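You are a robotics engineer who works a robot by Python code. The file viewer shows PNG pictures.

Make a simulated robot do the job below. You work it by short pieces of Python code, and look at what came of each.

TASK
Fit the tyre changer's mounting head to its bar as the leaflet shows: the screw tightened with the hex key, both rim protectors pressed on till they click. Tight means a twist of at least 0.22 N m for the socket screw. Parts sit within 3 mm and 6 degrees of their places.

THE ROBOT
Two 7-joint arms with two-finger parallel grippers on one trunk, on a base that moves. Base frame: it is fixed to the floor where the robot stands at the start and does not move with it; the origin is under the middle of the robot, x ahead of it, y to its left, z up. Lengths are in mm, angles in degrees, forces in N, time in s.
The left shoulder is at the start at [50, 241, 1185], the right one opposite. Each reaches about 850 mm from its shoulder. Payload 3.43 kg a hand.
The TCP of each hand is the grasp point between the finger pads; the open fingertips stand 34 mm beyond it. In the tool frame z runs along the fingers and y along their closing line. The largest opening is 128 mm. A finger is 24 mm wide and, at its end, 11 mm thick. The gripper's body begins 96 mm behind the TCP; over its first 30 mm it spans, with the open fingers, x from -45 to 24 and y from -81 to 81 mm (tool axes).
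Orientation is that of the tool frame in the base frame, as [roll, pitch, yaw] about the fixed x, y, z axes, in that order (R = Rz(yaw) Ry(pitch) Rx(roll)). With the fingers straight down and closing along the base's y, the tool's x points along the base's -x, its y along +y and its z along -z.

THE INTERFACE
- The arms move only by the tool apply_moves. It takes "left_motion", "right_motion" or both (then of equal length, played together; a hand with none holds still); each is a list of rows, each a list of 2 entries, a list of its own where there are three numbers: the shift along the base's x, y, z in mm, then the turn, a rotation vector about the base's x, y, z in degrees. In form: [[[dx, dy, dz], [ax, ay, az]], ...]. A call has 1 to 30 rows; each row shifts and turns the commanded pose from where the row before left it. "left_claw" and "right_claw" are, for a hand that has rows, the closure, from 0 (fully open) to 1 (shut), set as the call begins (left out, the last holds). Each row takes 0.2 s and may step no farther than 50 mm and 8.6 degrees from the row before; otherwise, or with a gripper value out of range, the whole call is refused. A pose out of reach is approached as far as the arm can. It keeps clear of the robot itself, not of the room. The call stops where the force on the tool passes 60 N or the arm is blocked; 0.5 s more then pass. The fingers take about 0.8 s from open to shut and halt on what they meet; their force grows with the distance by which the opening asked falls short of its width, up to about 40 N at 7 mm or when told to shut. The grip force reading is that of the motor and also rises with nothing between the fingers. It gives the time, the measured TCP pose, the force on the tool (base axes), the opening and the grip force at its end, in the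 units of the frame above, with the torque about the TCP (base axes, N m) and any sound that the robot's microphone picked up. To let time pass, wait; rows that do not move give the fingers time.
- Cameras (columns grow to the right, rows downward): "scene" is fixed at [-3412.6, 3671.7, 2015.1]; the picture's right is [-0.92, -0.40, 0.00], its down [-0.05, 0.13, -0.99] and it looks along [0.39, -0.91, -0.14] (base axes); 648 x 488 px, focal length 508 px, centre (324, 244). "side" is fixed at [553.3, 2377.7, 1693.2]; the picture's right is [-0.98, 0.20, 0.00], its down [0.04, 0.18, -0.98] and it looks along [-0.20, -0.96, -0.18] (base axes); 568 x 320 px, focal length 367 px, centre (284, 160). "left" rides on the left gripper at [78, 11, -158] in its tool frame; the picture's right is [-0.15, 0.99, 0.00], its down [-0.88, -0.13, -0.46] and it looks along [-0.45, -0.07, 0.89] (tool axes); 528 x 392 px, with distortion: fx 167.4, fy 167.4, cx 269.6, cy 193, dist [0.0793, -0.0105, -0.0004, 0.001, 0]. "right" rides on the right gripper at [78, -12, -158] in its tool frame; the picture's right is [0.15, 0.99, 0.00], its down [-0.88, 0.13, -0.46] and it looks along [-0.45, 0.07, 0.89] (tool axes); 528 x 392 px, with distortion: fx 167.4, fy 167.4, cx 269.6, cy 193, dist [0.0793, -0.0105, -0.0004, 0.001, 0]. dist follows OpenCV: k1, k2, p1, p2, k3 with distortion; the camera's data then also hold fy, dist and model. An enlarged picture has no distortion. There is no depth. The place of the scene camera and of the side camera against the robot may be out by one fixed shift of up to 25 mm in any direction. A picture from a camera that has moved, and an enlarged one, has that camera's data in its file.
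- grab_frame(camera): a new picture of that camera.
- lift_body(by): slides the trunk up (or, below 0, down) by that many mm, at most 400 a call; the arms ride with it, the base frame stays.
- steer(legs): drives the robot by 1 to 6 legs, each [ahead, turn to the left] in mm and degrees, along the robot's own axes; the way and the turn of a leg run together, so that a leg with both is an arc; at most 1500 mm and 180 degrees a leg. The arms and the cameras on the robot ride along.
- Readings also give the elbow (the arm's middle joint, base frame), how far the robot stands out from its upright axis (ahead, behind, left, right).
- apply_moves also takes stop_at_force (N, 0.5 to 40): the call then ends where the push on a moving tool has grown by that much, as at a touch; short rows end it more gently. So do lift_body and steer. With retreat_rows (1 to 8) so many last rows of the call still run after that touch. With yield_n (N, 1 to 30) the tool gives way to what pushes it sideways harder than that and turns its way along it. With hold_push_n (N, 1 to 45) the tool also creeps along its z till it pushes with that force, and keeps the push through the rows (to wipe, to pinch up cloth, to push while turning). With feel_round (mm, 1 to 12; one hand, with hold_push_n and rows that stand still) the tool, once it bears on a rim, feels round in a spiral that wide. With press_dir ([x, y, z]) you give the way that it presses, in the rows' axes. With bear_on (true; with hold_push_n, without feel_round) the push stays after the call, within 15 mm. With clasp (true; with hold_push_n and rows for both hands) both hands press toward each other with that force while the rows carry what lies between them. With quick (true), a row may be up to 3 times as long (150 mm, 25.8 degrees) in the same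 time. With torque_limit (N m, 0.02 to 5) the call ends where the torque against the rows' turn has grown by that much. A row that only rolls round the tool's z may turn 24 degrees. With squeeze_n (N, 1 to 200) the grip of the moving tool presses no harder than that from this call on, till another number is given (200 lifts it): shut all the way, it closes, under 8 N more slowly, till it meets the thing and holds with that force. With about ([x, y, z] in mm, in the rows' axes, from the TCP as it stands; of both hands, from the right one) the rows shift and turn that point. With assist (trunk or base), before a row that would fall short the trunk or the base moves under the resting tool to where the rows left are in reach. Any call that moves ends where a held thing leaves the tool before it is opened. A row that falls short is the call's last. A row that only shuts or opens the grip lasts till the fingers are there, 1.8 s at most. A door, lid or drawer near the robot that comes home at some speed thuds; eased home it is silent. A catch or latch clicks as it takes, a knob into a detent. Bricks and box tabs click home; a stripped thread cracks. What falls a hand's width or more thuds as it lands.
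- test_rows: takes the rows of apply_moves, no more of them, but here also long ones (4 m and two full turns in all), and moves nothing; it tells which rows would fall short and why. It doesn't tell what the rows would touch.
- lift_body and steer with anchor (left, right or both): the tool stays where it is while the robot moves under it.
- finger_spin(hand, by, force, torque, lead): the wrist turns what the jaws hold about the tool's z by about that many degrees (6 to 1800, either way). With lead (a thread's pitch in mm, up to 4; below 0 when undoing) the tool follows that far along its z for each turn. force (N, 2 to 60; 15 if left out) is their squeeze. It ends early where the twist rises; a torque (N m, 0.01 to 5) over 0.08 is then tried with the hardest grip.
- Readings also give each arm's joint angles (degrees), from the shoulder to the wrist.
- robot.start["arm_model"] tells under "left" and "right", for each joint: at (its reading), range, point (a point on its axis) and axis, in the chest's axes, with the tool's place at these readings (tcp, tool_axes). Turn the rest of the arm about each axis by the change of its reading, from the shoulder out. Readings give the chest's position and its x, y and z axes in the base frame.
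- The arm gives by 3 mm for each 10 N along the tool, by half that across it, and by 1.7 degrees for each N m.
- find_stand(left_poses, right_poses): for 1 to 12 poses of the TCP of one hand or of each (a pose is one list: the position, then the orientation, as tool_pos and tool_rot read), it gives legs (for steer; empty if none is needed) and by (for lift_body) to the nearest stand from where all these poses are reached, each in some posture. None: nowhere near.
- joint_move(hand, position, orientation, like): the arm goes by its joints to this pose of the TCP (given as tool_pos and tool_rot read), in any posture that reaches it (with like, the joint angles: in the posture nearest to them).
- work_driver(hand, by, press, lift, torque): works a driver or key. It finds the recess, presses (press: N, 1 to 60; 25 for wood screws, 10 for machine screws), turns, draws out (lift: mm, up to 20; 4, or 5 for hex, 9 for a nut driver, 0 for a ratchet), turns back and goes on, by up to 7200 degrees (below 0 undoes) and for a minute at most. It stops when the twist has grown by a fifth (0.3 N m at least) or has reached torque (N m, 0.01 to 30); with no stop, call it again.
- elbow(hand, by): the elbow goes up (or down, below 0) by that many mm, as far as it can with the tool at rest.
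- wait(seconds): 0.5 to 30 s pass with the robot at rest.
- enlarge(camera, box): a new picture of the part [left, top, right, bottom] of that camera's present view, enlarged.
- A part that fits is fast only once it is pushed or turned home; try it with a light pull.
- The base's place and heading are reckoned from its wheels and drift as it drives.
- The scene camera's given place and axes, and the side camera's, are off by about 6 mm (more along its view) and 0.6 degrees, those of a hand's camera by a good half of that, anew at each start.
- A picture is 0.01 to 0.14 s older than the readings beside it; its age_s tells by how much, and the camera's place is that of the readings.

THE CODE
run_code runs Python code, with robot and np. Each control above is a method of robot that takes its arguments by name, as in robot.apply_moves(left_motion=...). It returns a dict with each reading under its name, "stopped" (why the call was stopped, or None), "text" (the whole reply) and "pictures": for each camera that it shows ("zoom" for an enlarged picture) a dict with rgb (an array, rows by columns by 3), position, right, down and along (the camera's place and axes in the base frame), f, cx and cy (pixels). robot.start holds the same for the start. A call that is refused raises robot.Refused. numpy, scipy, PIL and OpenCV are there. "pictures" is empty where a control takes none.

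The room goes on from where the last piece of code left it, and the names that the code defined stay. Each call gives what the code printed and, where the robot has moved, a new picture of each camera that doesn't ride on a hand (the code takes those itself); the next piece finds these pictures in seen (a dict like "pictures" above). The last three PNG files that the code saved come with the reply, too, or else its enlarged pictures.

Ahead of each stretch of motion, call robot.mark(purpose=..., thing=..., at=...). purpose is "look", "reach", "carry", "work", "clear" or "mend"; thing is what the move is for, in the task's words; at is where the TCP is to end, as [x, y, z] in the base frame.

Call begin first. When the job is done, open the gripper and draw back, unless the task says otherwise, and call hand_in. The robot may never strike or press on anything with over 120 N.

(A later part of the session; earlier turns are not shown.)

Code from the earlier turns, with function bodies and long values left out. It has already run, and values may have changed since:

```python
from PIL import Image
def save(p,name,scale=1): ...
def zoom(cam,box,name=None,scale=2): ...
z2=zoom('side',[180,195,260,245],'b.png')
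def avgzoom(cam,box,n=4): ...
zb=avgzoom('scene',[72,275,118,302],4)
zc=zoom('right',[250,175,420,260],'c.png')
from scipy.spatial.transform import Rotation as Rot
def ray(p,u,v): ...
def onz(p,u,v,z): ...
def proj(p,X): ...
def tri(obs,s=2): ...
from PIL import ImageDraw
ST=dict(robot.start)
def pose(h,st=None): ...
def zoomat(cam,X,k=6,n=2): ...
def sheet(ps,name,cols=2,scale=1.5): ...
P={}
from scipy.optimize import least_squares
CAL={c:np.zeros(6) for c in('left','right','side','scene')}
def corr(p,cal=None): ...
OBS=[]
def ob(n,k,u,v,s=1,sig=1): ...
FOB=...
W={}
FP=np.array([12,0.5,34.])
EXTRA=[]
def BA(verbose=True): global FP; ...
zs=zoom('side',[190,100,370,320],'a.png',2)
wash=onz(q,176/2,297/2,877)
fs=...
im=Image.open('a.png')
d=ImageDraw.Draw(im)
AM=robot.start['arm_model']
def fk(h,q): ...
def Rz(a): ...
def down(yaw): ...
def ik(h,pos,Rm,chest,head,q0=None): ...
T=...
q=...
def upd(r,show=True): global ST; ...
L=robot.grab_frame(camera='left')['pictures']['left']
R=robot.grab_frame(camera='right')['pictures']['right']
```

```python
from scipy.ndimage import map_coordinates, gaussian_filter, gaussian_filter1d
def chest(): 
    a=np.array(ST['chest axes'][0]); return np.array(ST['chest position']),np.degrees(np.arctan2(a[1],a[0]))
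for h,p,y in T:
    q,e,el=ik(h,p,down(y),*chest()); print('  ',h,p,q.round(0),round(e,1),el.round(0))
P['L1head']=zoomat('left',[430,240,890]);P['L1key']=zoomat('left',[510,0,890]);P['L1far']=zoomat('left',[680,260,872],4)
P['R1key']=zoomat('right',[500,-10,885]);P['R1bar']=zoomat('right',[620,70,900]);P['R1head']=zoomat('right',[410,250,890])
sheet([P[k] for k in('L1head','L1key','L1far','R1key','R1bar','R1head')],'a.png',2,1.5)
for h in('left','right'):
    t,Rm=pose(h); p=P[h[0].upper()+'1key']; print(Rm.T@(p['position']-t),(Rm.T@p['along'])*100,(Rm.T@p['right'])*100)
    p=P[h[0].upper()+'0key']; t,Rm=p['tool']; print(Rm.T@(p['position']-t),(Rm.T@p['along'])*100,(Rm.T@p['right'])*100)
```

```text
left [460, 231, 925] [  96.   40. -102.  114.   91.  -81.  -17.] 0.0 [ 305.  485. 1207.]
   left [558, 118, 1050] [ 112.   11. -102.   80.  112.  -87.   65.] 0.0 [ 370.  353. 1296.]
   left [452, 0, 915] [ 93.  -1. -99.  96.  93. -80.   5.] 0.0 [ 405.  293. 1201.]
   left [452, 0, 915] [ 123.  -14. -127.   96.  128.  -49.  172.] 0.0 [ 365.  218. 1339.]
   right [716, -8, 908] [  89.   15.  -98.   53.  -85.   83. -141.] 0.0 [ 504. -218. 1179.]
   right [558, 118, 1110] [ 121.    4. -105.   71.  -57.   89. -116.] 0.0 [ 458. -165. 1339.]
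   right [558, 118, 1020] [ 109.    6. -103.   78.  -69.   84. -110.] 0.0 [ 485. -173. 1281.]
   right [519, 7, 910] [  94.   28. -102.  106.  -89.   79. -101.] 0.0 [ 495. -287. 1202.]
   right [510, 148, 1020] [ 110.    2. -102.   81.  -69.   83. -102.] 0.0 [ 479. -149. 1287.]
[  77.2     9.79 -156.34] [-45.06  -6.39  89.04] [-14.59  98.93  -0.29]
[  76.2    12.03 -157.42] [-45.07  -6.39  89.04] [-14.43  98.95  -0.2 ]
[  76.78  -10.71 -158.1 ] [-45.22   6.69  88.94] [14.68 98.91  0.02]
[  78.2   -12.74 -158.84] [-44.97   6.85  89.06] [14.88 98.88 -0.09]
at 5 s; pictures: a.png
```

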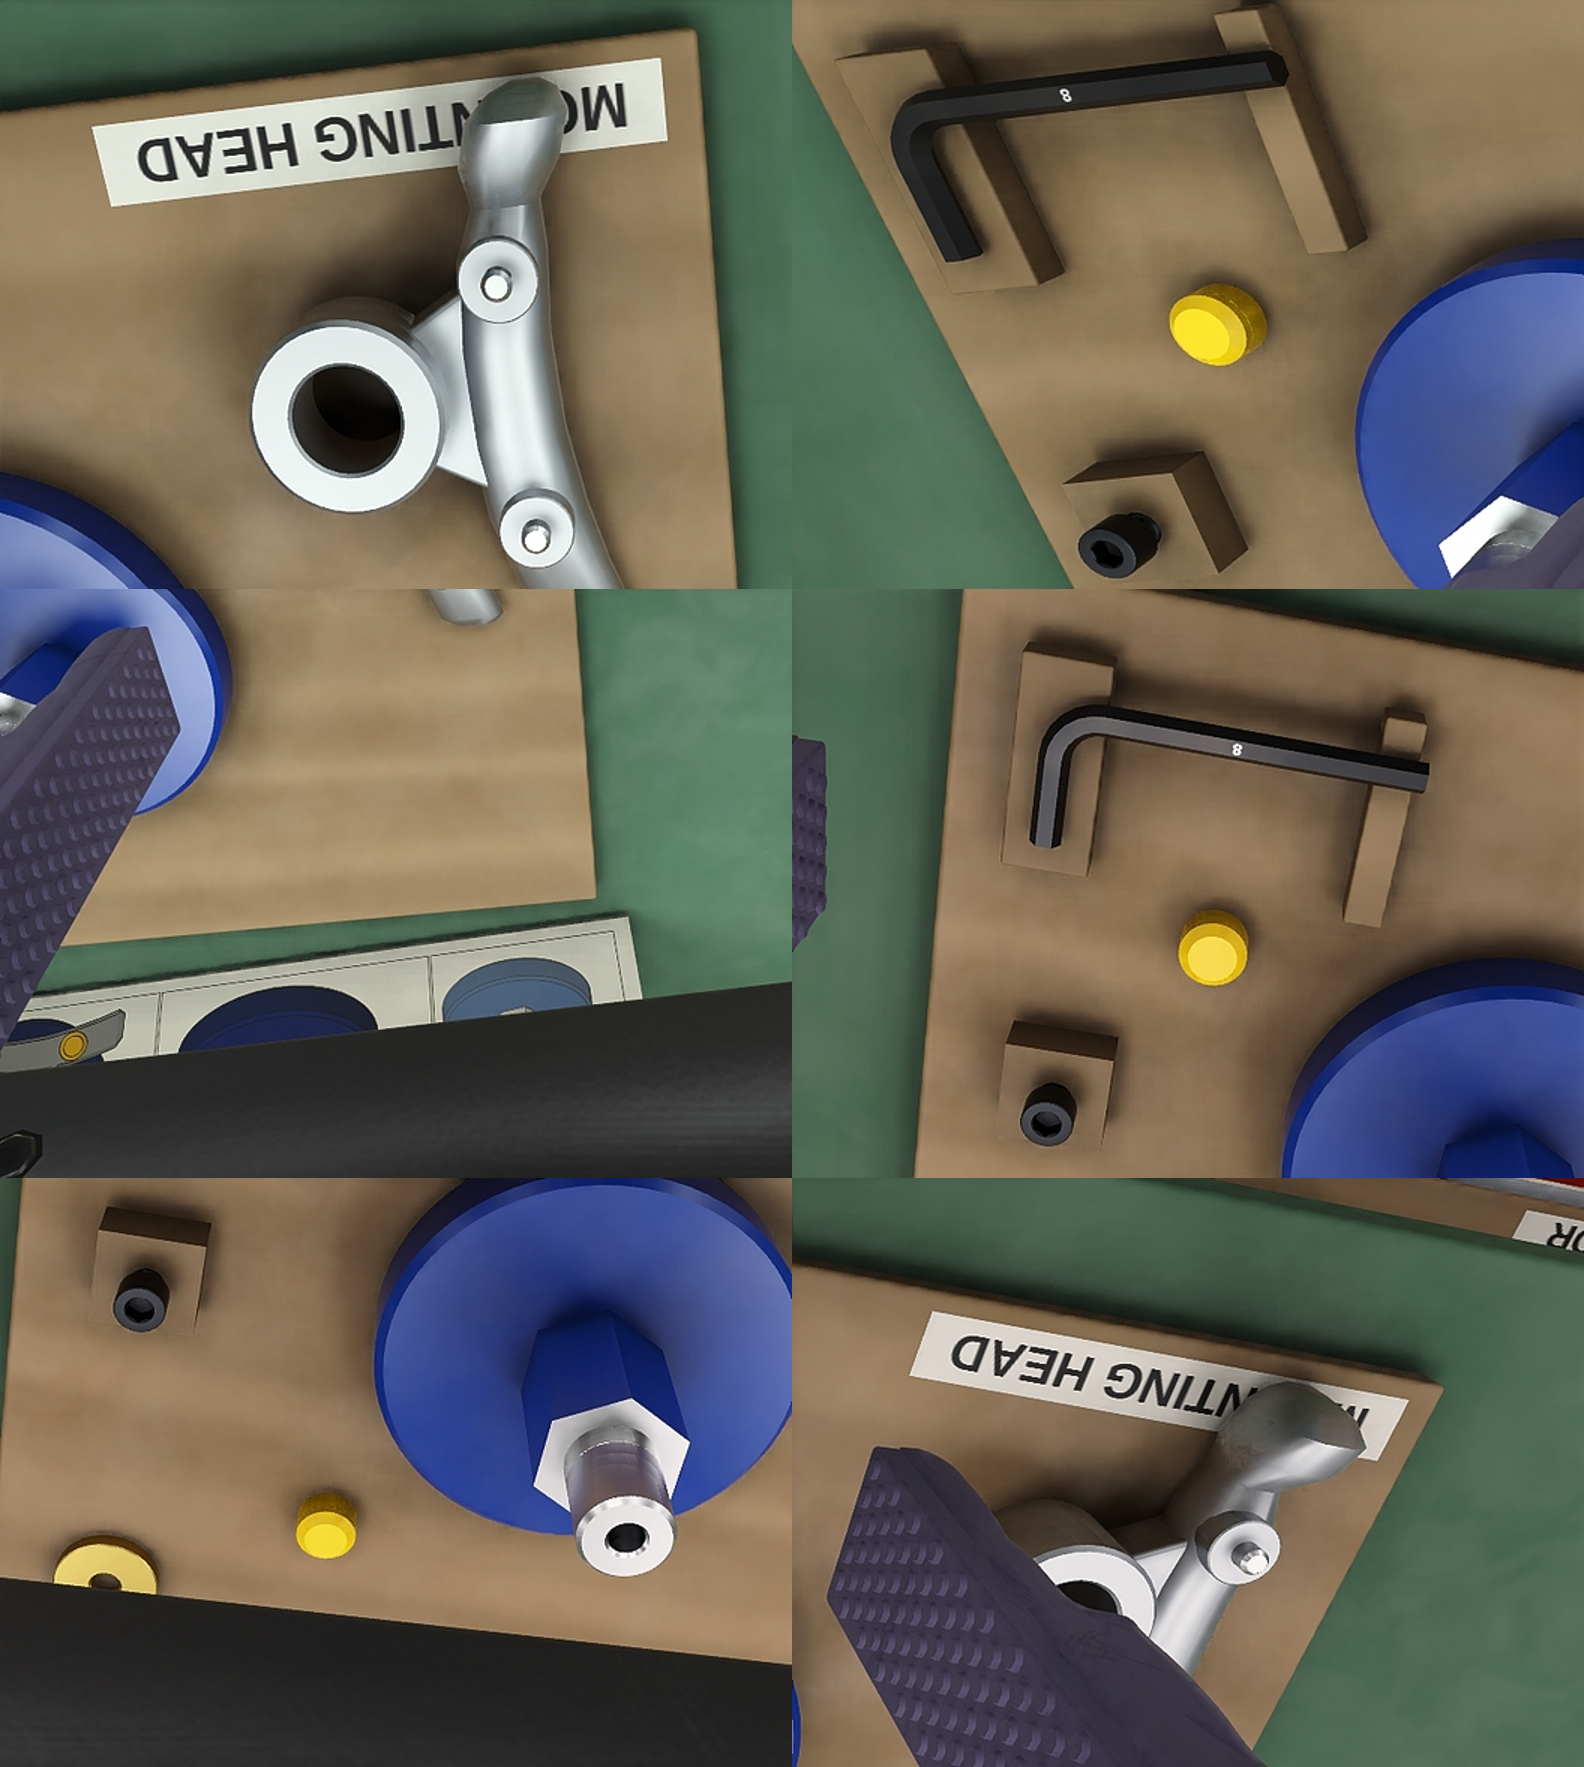

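```python
for k in P: P[k].setdefault('epoch',1)
def obs_sheet(keys,d,cols=2,scale=1.5,w=792,h=589,sig=1):
    for n,l in d.items():
        for u,v in l:
            i=int(u//w)+cols*int(v//h); ob(n,keys[i],u%w,v%h,scale,sig)
obs_sheet(('L1head','L1key','L1far','R1key','R1bar','R1head'),{
'lab1':[(92,127.5),(933,1311.5)],'lab2':[(111,207),(909.5,1376)],'lab3':[(667,140),(1376,1460)],'lab4':[(661,58.5),(1408,1400.5)],
'stud1':[(495.5,287),(1253.5,1563)],'stud2':[(535,540.5)],'boss':[(346,419.5)],'k8':[(1066,95.5),(1237.5,749.5)],
'protB':[(1202,332),(1212.5,959)],'screw':[(1104,553.5),(1047.5,1123.5),(140,1308.5)],'protA':[(325,1541)],'bar':[(626.5,1539)],
'c_fl':[(596,897)],'c_nl':[(697,31),(1443,1388)],
'hx1':[(533,1484)],'hx2':[(553,1421)],'hx3':[(632,1397.5),(1501,495)],'hx4':[(690,1442)]})
OBS.pop([i for i,o in enumerate(OBS) if o[0]=='hx3' and o[1]=='L1key'][0])
q=corr(P['R1bar']); print([ np.degrees(np.arctan2(*(onz(q,u,v,947.6)-W['bar'])[1::-1])) for n,k,u,v,s in OBS if n.startswith('hx')])
print(onz(corr(P['L1key']),(1501-792)/1.5,495/1.5,947.6)-W['bar'],onz(corr(P['L1key']),(1439-792)/1.5,545/1.5,947.6)-W['bar'])
def skey(p): return (p['cam'],)+tuple(p['position'])
def camB(p): 
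    B=np.stack([p['right'],p['down'],p['along']],1); return Rot.from_matrix(B).as_matrix()
NOM={}
def nominal():
    for h in('left','right'):
        S={skey(p):p for p in P.values() if p['cam']==h}.values()
        ts=[p['tool'][1].T@(p['position']-p['tool'][0]) for p in S]; Rs=[p['tool'][1].T@camB(p) for p in S]
        pr=np.array([78,11 if h=='left' else -12,-158.])
        NOM[h]=((np.sum(ts,0)+8*pr)/(len(ts)+8),Rot.from_matrix(Rs).mean().as_matrix())
SE={}; EP=np.zeros(3)
def rv(a): return Rot.from_rotvec(np.radians(a)).as_matrix()
def tool0(p):
    tn,Rn=NOM[p['cam']]; R2=camB(p)@Rn.T; t2=p['position']-R2@tn; t1,R1=p['tool']
    return (t1+t2)/2, Rot.from_matrix([R1,R2]).mean().as_matrix()
def toolof(p,e=None,ep=None,t0=None):
    t,Rm=t0 or tool0(p); e=SE.get(skey(p),np.zeros(6)) if e is None else e
    t=t+e[:3]; Rm=rv(e[3:])@Rm
    if p.get('epoch',1)==0:
        ep=EP if ep is None else ep; Z=Rz(ep[2]); t=Z@t+[ep[0],ep[1],0]; Rm=Z@Rm
    return t,Rm
def corr(p,cal=None,tool=None):
    c=(cal or CAL)[p['cam']]
    if p['cam'] in NOM:
        t,Rm=tool or toolof(p); tn,Rn=NOM[p['cam']]; pos=t+Rm@tn; B=Rm@Rn
    else: pos=p['position']; B=np.stack([p['right'],p['down'],p['along']],1)
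    q=dict(p); q['position']=pos+B@c[:3]; q['right'],q['down'],q['along']=(B@rv(c[3:])).T
    return q
def intool(p,cal=None): return corr(p,cal,(np.zeros(3),np.eye(3)))
def BA(verbose=True,only=None):
    global FP,EP
    nominal()
    names=sorted({o[0] for o in OBS}); cams=list(CAL)
    for n in names:
        if n not in W:
            l=[(corr(P[k]),u,v) for m,k,u,v,s in OBS if m==n]
            W[n]=tri(l,1)[0] if len({tuple(q[0]['position']) for q in l})>1 else onz(*l[0],900)
    keys=sorted({o[1] for o in OBS}); sp={skey(P[k]):P[k] for k in keys if P[k]['cam'] in NOM}; sts=list(sp); T0=[tool0(sp[s]) for s in sts]
    G={k:([names.index(o[0]) for o in OBS if o[1]==k],np.array([o[2:] for o in OBS if o[1]==k])) for k in keys}
    w0=np.array([W[n] for n in names])
    x0=np.concatenate([CAL[c] for c in cams]+[FP,EP,w0.ravel()]+[SE.get(s,np.zeros(6)) for s in sts])
    def unpack(x):
        cal={c:x[6*i:6*i+6] for i,c in enumerate(cams)}
        return cal,x[24:27],x[27:30],x[30:30+3*len(names)].reshape(-1,3),x[30+3*len(names):].reshape(-1,6)
    cache={}
    def res(x,show=False):
        cal,fp,ep,w,e=unpack(x); r=[]
        for k in keys:
            p=P[k]; idx,A=G[k]
            i=sts.index(skey(p)) if p['cam'] in NOM else None
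            ck=(k,cal[p['cam']].tobytes(),e[i].tobytes() if i is not None else 0,ep.tobytes())
            if ck not in cache:
                if len(cache)>20000: cache.clear()
                cache[ck]=corr(p,cal,toolof(p,e[i],ep,T0[i]) if i is not None else None)
            d=(proj(cache[ck],w[idx])-A[:,:2])/A[:,2:3]/0.7; r.append(d.ravel())
            if show:
                for j,dd in zip(idx,d):
                    if np.abs(dd).max()>2: print('  big',names[j],k,dd)
        for k,s,sx,u,v in FOB:
            ck=('f',k,cal[P[k]['cam']].tobytes())
            if ck not in cache: cache[ck]=intool(P[k],cal)
            d=(proj(cache[ck],np.array([sx*fp[0],s*(P[k]['open']/2+fp[1]),fp[2]]))-[u,v])/1.5; r.append(d)
            if show and np.abs(d).max()>2: print('  bigf',k,sx,d)
        for c in cams: r.append(cal[c]/(np.array([3,3,5,.35,.35,.35]) if c in NOM else np.array([15,15,18,.6,.6,.6])))
        r.append((fp-[12,.5,34])/[.5,.6,1]); r.append((e/np.array([.5,.5,.5,.07,.07,.07])).ravel()); r.append(ep/[4,4,.5]); r.append(((w-w0)/100).ravel())
        wd=dict(zip(names,w))
        for f in EXTRA: r.append(np.array(f(wd)))
        return np.concatenate(r)
    s=least_squares(res,x0,loss='soft_l1',f_scale=2,max_nfev=25,x_scale='jac'); cal,fp,ep,w,e=unpack(s.x); res(s.x,verbose)
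    sd=np.sqrt(np.diag(np.linalg.pinv(s.jac.T@s.jac))); cs,fs,_,ws,es=unpack(sd)
    CAL.update(cal); W.update(zip(names,w)); FP=fp; EP=ep; SE.update(zip(sts,e))
    if verbose:
        for c in cams[:2]: print(c,CAL[c],cs[c])
        print('FP',FP,'EP',EP,'cost',round(s.cost,1),'nobs',len(OBS))
        for i,n in enumerate(names):
            if only is None or n in only: print(n,W[n],ws[i])
```

```text
[np.float64(-52.35446690560012), np.float64(-104.22069424009557), np.float64(-162.8169304050208), np.float64(129.75429955193016)]
[-24.19  -7.53 -34.  ] [ -8.9  -25.86 -34.  ]
at 5 s; pictures: none, as the robot has not moved
```

```python
import time
ob('hx3','L1key',1501-792,495,1.5);ob('hx2','L1key',1439-792,545,1.5)
for n,(u,v) in zip(('hx2','hx3','hx4','hx5'),[(1092,318),(1142,265),(1227,280),(1257,344)]):
    if n!='hx5': ob(n,'L0bar',u-792,v,1.5)
OBS[:]=[o for o in OBS if o[0]!='hx1']
t=time.time(); BA(); print(time.time()-t)
print({k[0]+str(k[1]):v for k,v in SE.items()})
```

```text
big lab3 zc [-2.13 -1.25]
left [ 0.21 -1.38  4.48 -0.07 -0.03  0.23] [0.55 0.76 1.82 0.17 0.13 0.09]
right [-0.83 -1.22 -0.1  -0.13  0.09  0.13] [0.55 0.81 1.85 0.18 0.13 0.09]
FP [11.72  0.75 33.74] EP [-0.74 -0.47 -0.18] cost 28.3 nobs 67
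bar [559.57 115.9  980.17] [1.   0.6  1.99]
boss [461.25 230.14 906.94] [0.99 0.61 2.11]
c_fl [679.38 367.84 871.2 ] [1.5  1.04 2.1 ]
c_nl [365.32 316.39 871.33] [1.06 0.77 2.08]
c_nr [433.63 -95.98 871.04] [1.18 1.03 2.12]
hx2 [550.95  93.83 947.21] [0.98 0.62 2.03]
hx3 [535.79 112.01 946.89] [0.96 0.6  2.01]
hx4 [544.55 134.39 946.71] [1.03 0.62 2.06]
k8 [453.24  -9.35 892.08] [1.02 0.7  2.1 ]
lab1 [396.36 160.06 871.83] [1.01 0.6  2.07]
lab2 [416.13 163.26 871.68] [1.02 0.61 2.08]
lab3 [391.65 311.17 871.74] [1.05 0.74 2.14]
lab4 [372.16 308.03 872.03] [1.06 0.75 2.22]
protA [664.45  60.99 885.24] [1.37 0.84 2.31]
protB [520.05   5.05 885.32] [1.08 0.74 2.17]
screw [581.95 -27.   904.82] [1.19 0.81 2.28]
stud1 [425.18 268.63 908.04] [0.96 0.63 2.05]
stud2 [491.24 280.83 908.18] [1.03 0.67 2.06]
0.6814160346984863
{'left310.3': array([-0.33,  0.17,  0.18, -0.  ,  0.01, -0.03]), 'left353.9': array([ 0.09, -0.24, -0.11,  0.01, -0.01,  0.02]), 'right215.6': array([ 0.32, -0.17, -0.29, -0.06, -0.02, -0.01]), 'right326.8': array([-0.09,  0.22,  0.21,  0.05,  0.02,  0.04])}
at 5 s; pictures: none, as the robot has not moved
```

```python
from scipy.spatial.transform import Slerp
from scipy.interpolate import PchipInterpolator
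def meas(h):
    p=robot.grab_frame(camera=h)['pictures'][h]; p['cam']=h; p['tool']=pose(h); p['epoch']=1
    return toolof(p)
CMD={h:meas(h) for h in('left','right')}
def path(h,wps,step=40,astep=7.5,n=None,ease=True):
    t0,R0=CMD[h]; ps=[t0]+[np.array(w[0],float) for w in wps]; Rs=[R0]
    for w in wps: Rs.append(w[1] if w[1] is not None else Rs[-1])
    RR=Rot.from_matrix(Rs)
    seg=[max(np.linalg.norm(ps[i+1]-ps[i])/step,np.degrees((RR[i+1]*RR[i].inv()).magnitude())/astep,1e-3) for i in range(len(wps))]
    s=np.concatenate([[0],np.cumsum(seg)])
    N=n or max(1,int(np.ceil(s[-1]*1.1))+(1 if s[-1]>1 else 0))
    while True:
        w=np.ones(N)
        if ease and N>3: w[0]=w[-1]=.5
        u=np.concatenate([[0],np.cumsum(w)])/w.sum()*s[-1]; u[-1]=s[-1]
        X=PchipInterpolator(s,np.array(ps))(u); Q=Slerp(s,RR)(u)
        rows=[[list(map(float,X[i+1]-X[i])),list(map(float,(Q[i+1]*Q[i].inv()).as_rotvec(degrees=True)))] for i in range(N)]
        if n or (max(np.linalg.norm(r[0]) for r in rows)<49 and max(np.linalg.norm(r[1]) for r in rows)<8.5): break
        N+=1
    return rows,(ps[-1],Rs[-1])
def brief(r,hs):
    for h in hs: print(h,'pos',r[h+'_tool_pos'],'rot',r[h+'_tool_rot'],'F',r[h+'_contact_force'],'T',r[h+'_torque'],'open',r[h+'_opening'],'grip',r[h+'_gripper_force'],'q',r[h+'_joint angles'])
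    known=('left_','right_','trunk travel','robot x','stands out','chest axes')
    print(' | '.join(l for l in r['text'].split('\n') if not l.startswith(known)))
def go(left=None,right=None,lo=None,ro=None,step=40,astep=7.5,test=False,**kw):
    D={h:w for h,w in(('left',left),('right',right)) if w}
    N=max(len(path(h,w,step,astep)[0]) for h,w in D.items()); a={};ends={}
    for h,w in D.items(): a[h+'_motion'],ends[h]=path(h,w,step,astep,n=N)
    if test: print(N,robot.test_rows(**a)['text']); return
    if lo is not None: a['left_claw']=float(np.clip(1-lo/128,0,1))
    if ro is not None: a['right_claw']=float(np.clip(1-ro/128,0,1))
    r=upd(robot.apply_moves(**a,**kw),False)
    for h in D: CMD[h]=ends[h] if not r['stopped'] else meas(h)
    brief(r,D); return r
Z0=[[0,0,0],[0,0,0]]
def grip(h,o,n=1,**kw):
    r=upd(robot.apply_moves(**{h+'_motion':[Z0]*n,h+'_claw':float(np.clip(1-o/128,0,1))},**kw),False); brief(r,[h]); return r
def overlay(p,names=None,pts=None):
    q=corr(p); im=Image.fromarray(p['rgb']).copy(); d=ImageDraw.Draw(im)
    for X in [W[n] for n in (names if names is not None else W)]+list(pts or []):
        u,v=proj(q,X); d.point((u-.5,v-.5),fill='red'); d.ellipse([u-3.5,v-3.5,u+2.5,v+2.5],outline='red')
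    return im
B=W['boss']
robot.mark(purpose='reach',thing='mounting head',at=[B[0],B[1],914])
r=go(left=[([B[0],B[1],975],down(100.5))],lo=80)
P['L2head']=zoomat('left',[458,255,905],5);P['L2lab']=zoomat('left',[390,235,872],3.5)
t,Rm=pose('left'); P['L2f']=zoomat('left',t+Rm@np.array([0,0,34]),6)
L=robot.grab_frame(camera='left')['pictures']['left']
sheet([overlay(P['L2head']),overlay(P['L2lab']),P['L2f'],L],'a.png')
print(meas('left')[0],CMD['left'][0])
```

```text
left pos [461.9, 231.1, 975.2] rot [-179.9, 0.0, 100.4] F [-0.7, -0.1, 0.4] T [-0.01, 0.01, -0.01] open 79.7 grip 0.0 q [95.7, 39.8, -91.5, 113.5, 95.0, -90.3, -17.6]
clock: 8.6 | left joints allow a turn about the tool's z of: [150.0, -190.0] | chest position: [94.9, 10.8, 1186.0] | stops so far: 1
[462.64 230.24 975.42] [461.25 230.14 975.  ]
at 9 s; pictures: scene, side, a.png
```

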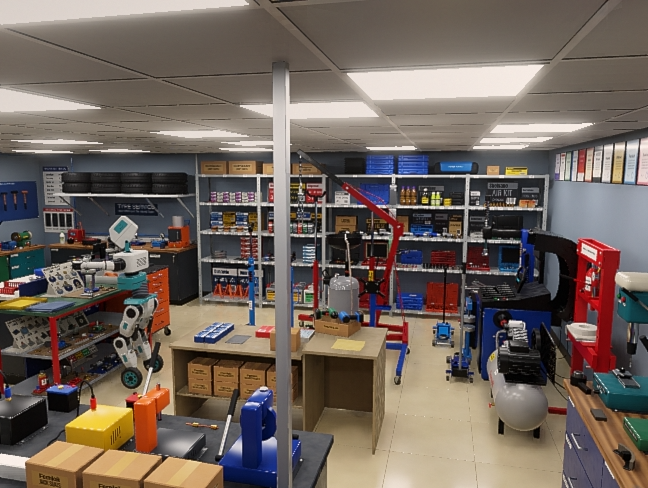

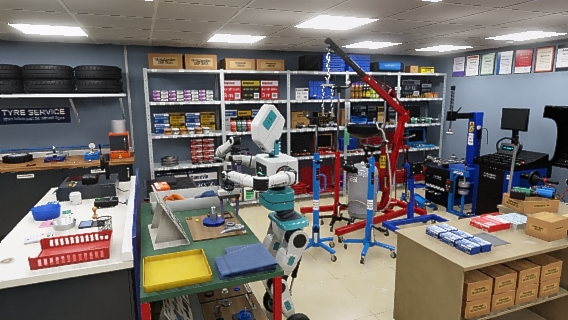

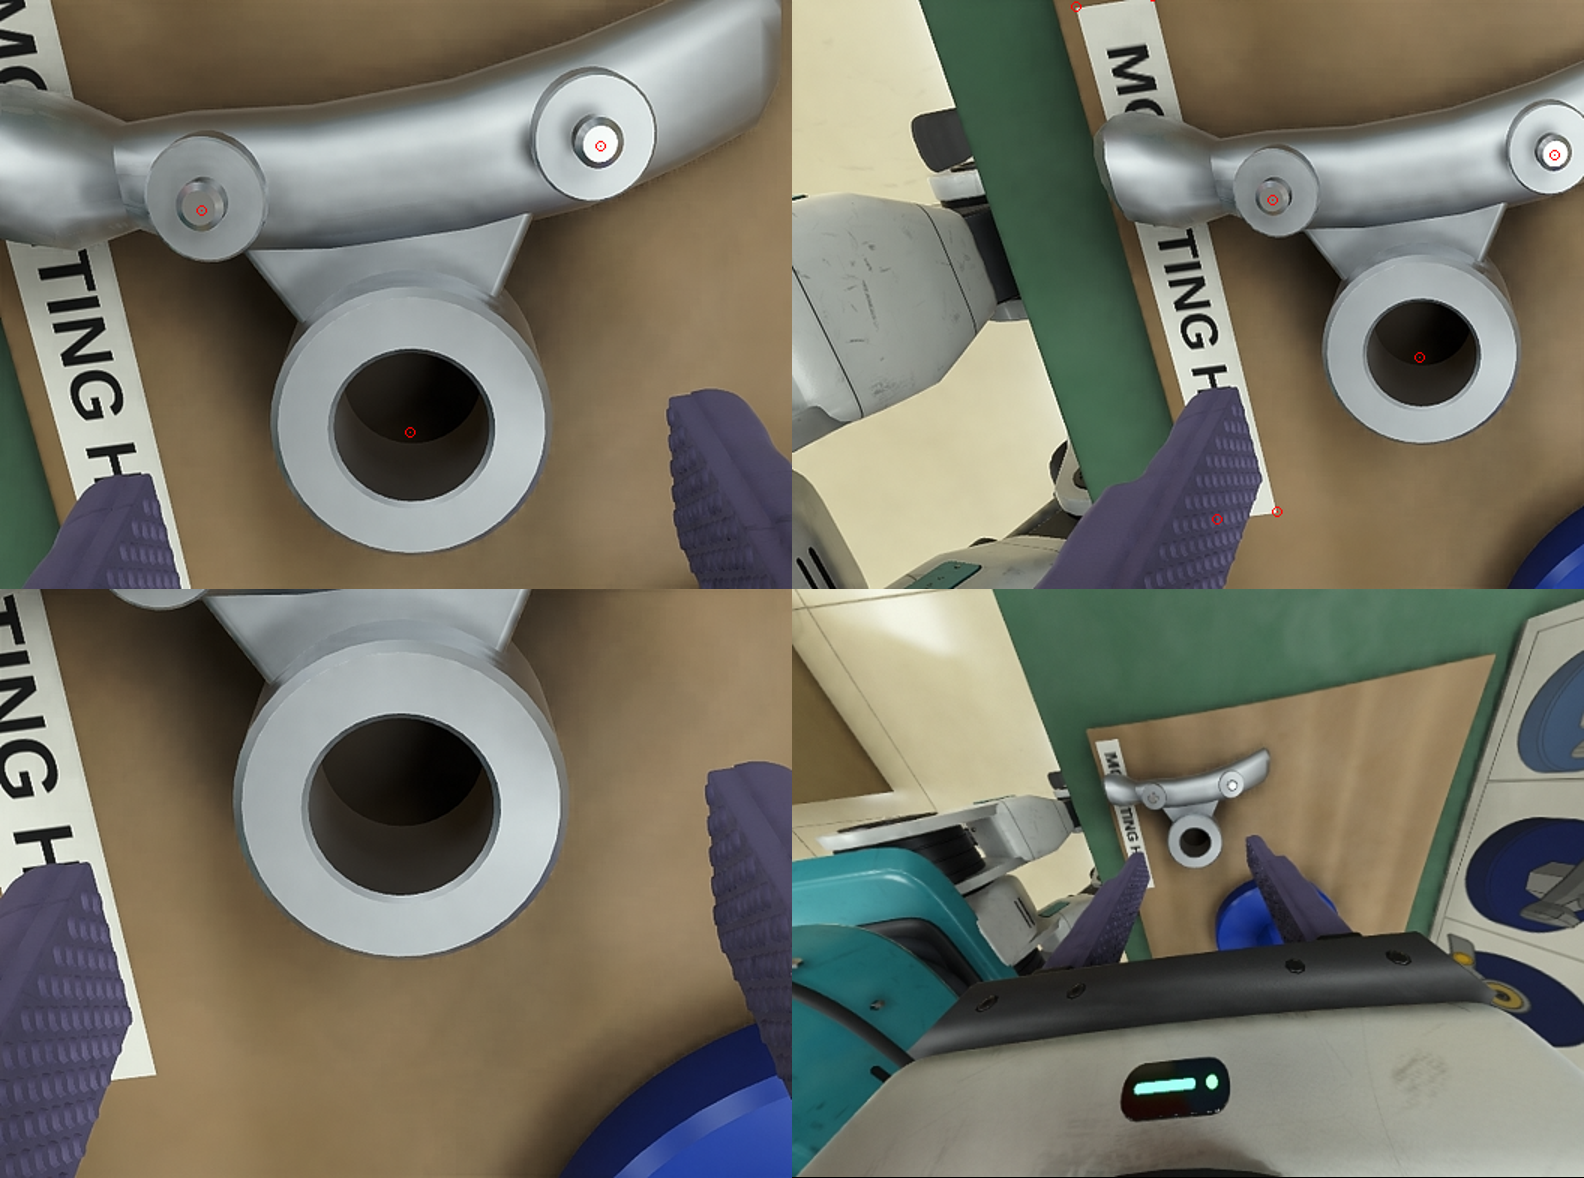

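```python
def circfit(p,X,r,band=1.5,pol=0,q=None,ch=None,arc=None,axes=None,it=2,n=120,fixr=False):
    # circle in the plane through X (horizontal unless axes); pol +1: brighter outward, -1: darker outward
    q=q or corr(p); X=np.array(X,float); I=p['rgb'].astype(float); I=I.mean(2) if ch is None else I@np.array(ch)
    I=gaussian_filter(I,.6); e1,e2=axes if axes is not None else (np.array([1.,0,0]),np.array([0,1.,0]))
    a=np.radians(np.linspace(*(arc or (0,360)),n,endpoint=False))
    for k in range(it):
        rr=np.linspace(r-band,r+band,41); D=np.cos(a)[:,None]*e1+np.sin(a)[:,None]*e2
        pts=X+D[:,None,:]*rr[None,:,None]; uv=proj(q,pts)-.5
        ok=((uv>0)&(uv<np.array(I.shape[::-1])-1)).all((1,2))
        v=map_coordinates(I,[uv[...,1],uv[...,0]],order=3,mode='nearest'); g=np.gradient(v,axis=1); g=g*pol if pol else np.abs(g)
        j=g.argmax(1); st=g.max(1); ok&=(j>0)&(j<40)&(st>.2*np.percentile(st,75))
        xy=np.stack([np.cos(a),np.sin(a)],1)[ok]*rr[j][ok,None]
        s=least_squares(lambda c:np.linalg.norm(xy-c[:2],axis=1)-(r if fixr else c[2]),[0,0,r],loss='cauchy',f_scale=.15)
        X=X+s.x[0]*e1+s.x[1]*e2; r=s.x[2]; band=min(band,.8)
    return X,round(float(r),2),round(float(np.median(np.abs(s.fun))),3),int((np.abs(s.fun)<.25).sum())
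def setob(n,k,X,sig=.7):
    OBS[:]=[o for o in OBS if not(o[0]==n and o[1]==k)]; u,v=proj(corr(P[k]),X); ob(n,k,u,v,1,sig)
obs_sheet(('L2head','L2lab','L2f'),{'stud1':[(201,206)],'stud2':[(601,144)],'boss':[(412,430)],'lab4':[(1077,7)],'lab2':[(156,1075)]})
FOB+= [('L2f',-1,1,90/1.5,(866-589)/1.5),('L2f',-1,-1,131/1.5,(1020-589)/1.5),('L2f',1,1,708/1.5,(771-589)/1.5)]
BA(False)
for k in('L0head','L1head','L2head','L2f'):
    a=circfit(P[k],W['boss'],23.2,1.0,-1); b=circfit(P[k],W['boss']-[0,0,1],13.3,1.0,1); print(k,a,b); setob('boss',k,a[0])
for k in('L0bar','R1bar'):
    a=circfit(P[k],W['bar'],11.4,1.2,-1); b=circfit(P[k],W['bar']-[0,0,1],5,1,1); print(k,a,b); setob('bar',k,a[0])
for k in('L0head','L1head','L2head'):
    for n in('stud1','stud2'): print(k,n,circfit(P[k],W[n],3,1,-1))
for dz in(5,6,7,8): print(dz,[circfit(P[k],W['stud2']-[0,0,dz],9.5,1.2,-1)[:2] for k in('L0head','L2head')])
BA(only=('bar','boss','stud1','stud2','lab2','hx3'))
```

```text
L0head (array([461.92, 230.23, 905.64]), 24.53, 0.034, 120) (array([461.54, 230.21, 904.64]), 14.59, 0.078, 82)
L1head (array([461.85, 230.3 , 905.64]), 24.54, 0.032, 120) (array([461.76, 230.37, 904.64]), 14.39, 0.04, 64)
L2head (array([461.46, 229.77, 905.64]), 23.27, 0.244, 43) (array([461.44, 230.14, 904.64]), 14.36, 0.042, 75)
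L2f (array([461.49, 230.06, 905.64]), 24.39, 0.021, 34) (array([461.41, 230.14, 904.64]), 14.34, 0.03, 80)
L0bar (array([560.02, 115.76, 979.19]), 12.63, 0.036, 105) (array([559.91, 115.84, 978.19]), 5.2, 0.084, 96)
R1bar (array([560.15, 116.45, 979.19]), 12.55, 0.031, 90) (array([559.99, 116.37, 978.19]), 5.21, 0.07, 94)
L0head stud1 (array([425.23, 269.11, 907.03]), 2.86, 0.005, 115)
L0head stud2 (array([491.71, 281.38, 907.18]), 2.86, 0.035, 109)
L1head stud1 (array([425.12, 269.06, 907.03]), 2.87, 0.002, 120)
L1head stud2 (array([491.64, 281.34, 907.18]), 2.91, 0.036, 111)
L2head stud1 (array([425.15, 269.36, 907.03]), 3.58, 0.108, 79)
L2head stud2 (array([491.08, 281.01, 907.18]), 2.85, 0.002, 120)
5 [(array([490.77, 281.06, 902.18]), 10.01), (array([490.81, 281.23, 902.18]), 9.94)]
6 [(array([491.22, 281.21, 901.18]), 10.04), (array([490.94, 281.12, 901.18]), 9.98)]
7 [(array([491.67, 281.36, 900.18]), 10.07), (array([491.08, 281.  , 900.18]), 10.03)]
8 [(array([492.12, 281.51, 899.18]), 10.09), (array([491.21, 280.89, 899.18]), 10.07)]
  big lab3 zc [-2.13 -1.26]
left [ 0.25 -1.25  5.    0.02 -0.02  0.22] [0.44 0.62 1.33 0.12 0.11 0.08]
right [-0.96 -1.02  0.46 -0.06  0.12  0.14] [0.49 0.72 1.31 0.15 0.12 0.09]
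FP [11.67  0.59 33.71] EP [-0.74 -0.27 -0.18] cost 32.9 nobs 73
bar [559.48 116.11 980.21] [0.54 0.48 1.45]
boss [461.54 230.29 906.83] [0.44 0.43 1.48]
hx3 [535.63 112.2  946.3 ] [0.54 0.48 1.5 ]
lab2 [415.79 163.42 871.52] [0.48 0.45 1.51]
stud1 [425.04 269.   907.45] [0.47 0.44 1.47]
stud2 [491.12 281.05 907.66] [0.48 0.46 1.5 ]
at 9 s; pictures: none, as the robot has not moved
```

```python
for k in('L0head','L1head','L2head','L2f'):
    b=circfit(P[k],W['boss'],14.35,.7,1,fixr=True); print(k,b); setob('boss',k,b[0])
for k in('L0head','L1head','L2head'):
    for n in('stud1','stud2'):
        if (k,n)!=('L2head','stud1'): setob(n,k,circfit(P[k],W[n],2.87,.7,-1)[0])
BA(only=('bar','boss','stud1','stud2','lab2','hx3'))
CMD['left']=(toolof(P['L2head'])[0],CMD['left'][1]); print(CMD['left'][0])
B=W['boss']
r=go(left=[([B[0],B[1],914],down(100.3))],step=22)
r=grip('left',0)
t,Rm=pose('left'); P['L3f']=zoomat('left',t+Rm@np.array([18,0,8]),3.5)
S=zoomat('side',[460,230,920],6)
sheet([overlay(P['L3f']),S],'a.png')
print(meas('left')[0],CMD['left'][0])
for n,r_,pol in(('boss',14.35,1),('stud1',2.87,-1),('stud2',2.87,-1)): print(n,circfit(P['L3f'],W[n],r_,1.2,pol))
```

```text
L0head (array([460.95, 230.26, 906.83]), 14.35, 0.142, 61)
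L1head (array([461.15, 230.65, 906.83]), 14.35, 0.074, 58)
L2head (array([461.58, 231.02, 906.83]), 14.35, 0.134, 67)
L2f (array([461.55, 231.03, 906.83]), 14.35, 0.119, 70)
  big boss z2 [-0.02  2.23]
  big lab3 zc [-2.14 -1.29]
left [ 0.18 -1.07  4.82  0.07 -0.01  0.23] [0.44 0.62 1.33 0.12 0.11 0.08]
right [-0.97 -0.79  0.33 -0.    0.12  0.15] [0.49 0.72 1.3  0.15 0.12 0.09]
FP [11.68  0.65 33.74] EP [-0.7  -0.53 -0.16] cost 35.3 nobs 73
bar [559.49 116.06 979.81] [0.54 0.47 1.44]
boss [461.48 230.43 905.03] [0.44 0.42 1.48]
hx3 [535.58 112.13 945.94] [0.54 0.48 1.49]
lab2 [415.6  163.34 871.19] [0.48 0.45 1.5 ]
stud1 [424.91 269.09 907.15] [0.46 0.43 1.46]
stud2 [491.17 281.23 907.66] [0.47 0.45 1.5 ]
[462.62 230.18 975.6 ]
left pos [459.7, 231.5, 913.1] rot [-179.9, -0.1, 100.5] F [0.0, -0.1, 0.0] T [0.0, 0.0, 0.0] open 79.7 grip 0.1 q [88.9, 40.1, -95.3, 113.8, 86.9, -85.0, -17.1]
clock: 9.9 | left joints allow a turn about the tool's z of: [150.0, -190.0] | chest position: [94.9, 10.8, 1186.0] | stops so far: 1
left pos [460.1, 231.6, 913.1] rot [180.0, -0.1, 100.5] F [3.0, 1.3, -0.5] T [-0.05, 0.07, -0.02] open 51.4 grip 39.8 q [88.9, 40.1, -95.3, 113.9, 86.7, -84.9, -17.0]
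clock: 11.2 | left joints allow a turn about the tool's z of: [150.0, -190.0] | chest position: [95.1, 10.9, 1186.0] | stops so far: 1
[460.39 231.49 913.47] [461.48 230.43 914.  ]
boss (array([460.85, 230.08, 905.03]), 14.67, 0.112, 85)
stud1 (array([424.36, 269.18, 907.15]), 3.63, 0.111, 74)
stud2 (array([490.52, 280.56, 907.66]), 2.86, 0.005, 120)
at 11 s; pictures: scene, side, a.png
```

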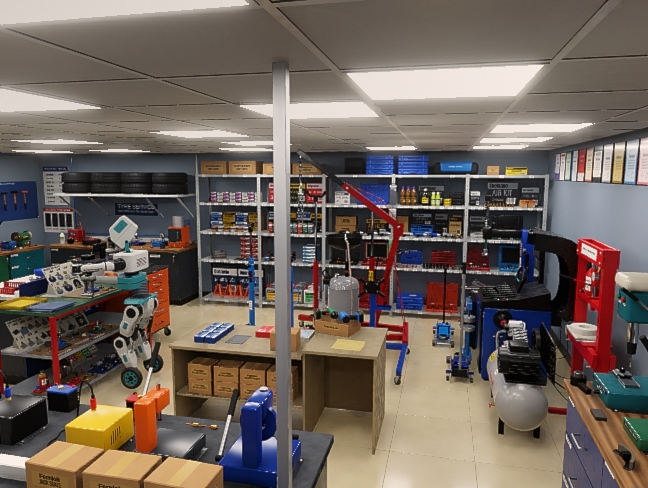

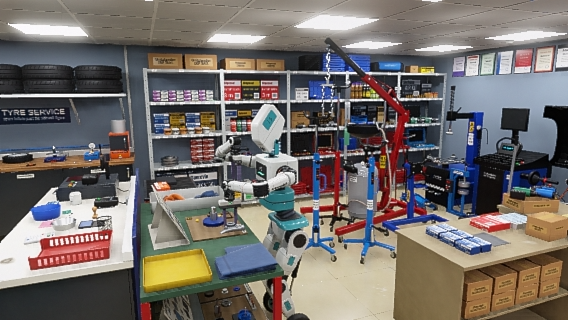

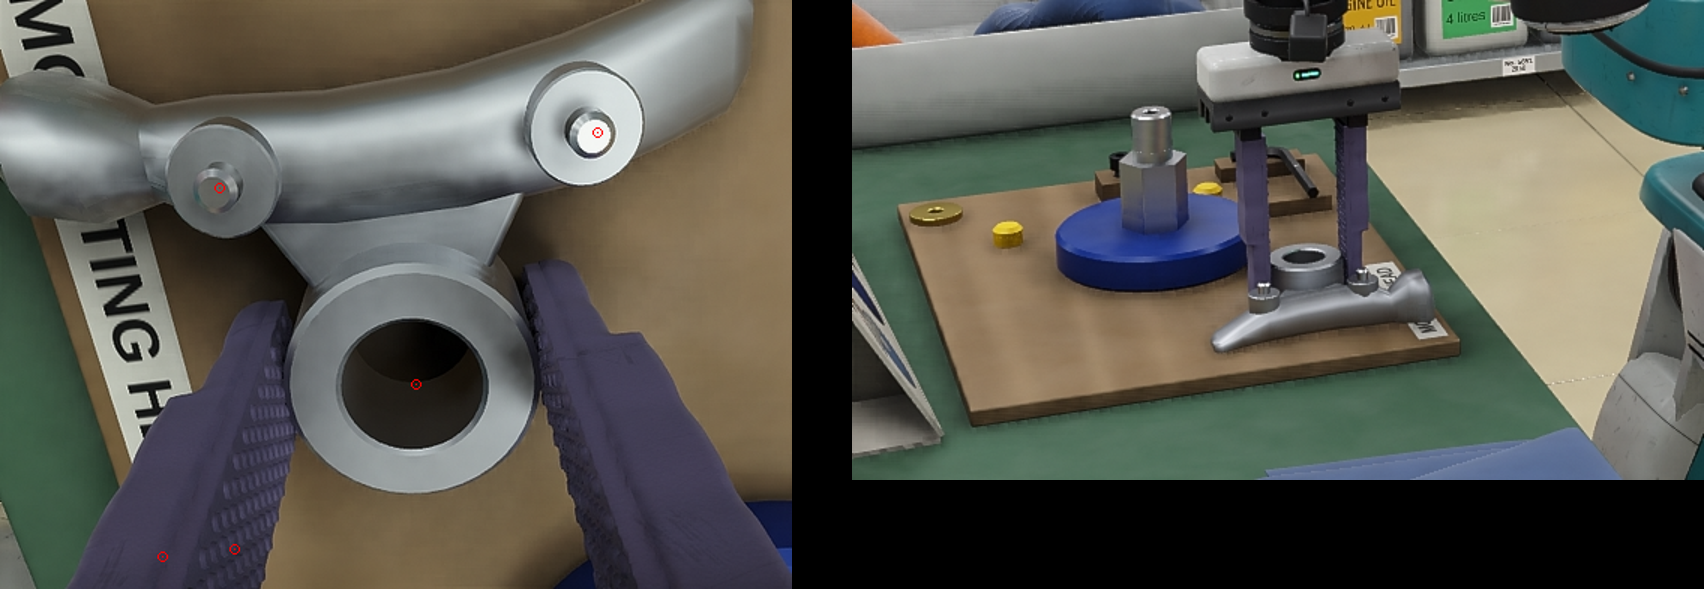

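```python
CMD['left']=(np.array([460.5,230.8,913.55]),down(100.45))
NAV={'left':3,'right':1}
def sync(h,t=None,show=True):
    m,Rm=meas(h); m=m if t is None else t; NAV[h]+=1; k=1/min(NAV[h],6); d=m-CMD[h][0]; a=Rot.from_matrix(Rm@CMD[h][1].T).as_rotvec(degrees=True)
    CMD[h]=(CMD[h][0]+k*d,rv(k*a)@CMD[h][1])
    if show: print(h,'meas-cmd',d,a,'-> cmd',CMD[h][0])
def inhand(p,X,r,band,pol,**kw): return circfit(p,X,r,band,pol,q=intool(p),**kw)
print('before',inhand(P['L3f'],[-1,0,8.5],14.35,1.2,1),inhand(P['L3f'],[-1,0,7.3],24.5,1.0,-1),inhand(P['L3f'],[43,38.5,6],2.87,1.2,-1))
B=W['bar']
robot.mark(purpose='carry',thing='mounting head',at=[B[0],B[1],988])
r=go(left=[([463,228,975],down(112)),([505,180,1036],down(152)),([B[0],B[1],1032],down(189.6))])
sync('left')
t,Rm=pose('left'); P['L4f']=zoomat('left',t+Rm@np.array([18,0,8]),3.5); P['L4lab']=zoomat('left',[400,230,872],3.5); P['L4key']=zoomat('left',[510,0,885],4)
P['R4']=zoomat('right',[545,116,985],6)
S=zoomat('side',[550,116,985],10); S2=zoomat('scene',[550,116,985],24)
sheet([overlay(P['L4f']),overlay(P['L4lab']),overlay(P['L4key']),overlay(P['R4'])],'a.png'); sheet([S,S2],'b.png')
print('after',inhand(P['L4f'],[-1,0,8.5],14.35,1.2,1),inhand(P['L4f'],[-1,0,7.3],24.5,1.0,-1),inhand(P['L4f'],[43,38.5,6],2.87,1.2,-1))
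```

```text
before (array([-1.48,  0.15,  8.5 ]), 14.66, 0.108, 90) (array([-1.77, -0.09,  7.3 ]), 24.46, 0.021, 80) (array([42.71, 38.61,  6.  ]), 2.86, 0.005, 120)
left pos [558.0, 116.5, 1031.9] rot [179.8, 0.0, -170.5] F [0.0, 0.7, -9.8] T [0.06, -0.29, -0.01] open 51.4 grip 40.0 q [101.9, 11.6, -91.2, 80.9, 101.2, -93.2, 67.4]
clock: 15.4 | left joints allow a turn about the tool's z of: [240.0, -130.0] | chest position: [96.7, 9.4, 1186.3] | stops so far: 1
left meas-cmd [-0.68  0.44 -0.36] [ 0.18  0.02 -0.16] -> cmd [ 559.32  116.16 1031.91]
after (array([-1.02, -0.05,  8.5 ]), 14.87, 0.118, 82) (array([-1.48, -0.09,  7.3 ]), 24.57, 0.096, 96) (array([43.1 , 38.72,  6.  ]), 2.81, 0.005, 120)
at 15 s; pictures: scene, side, a.png, b.png
```

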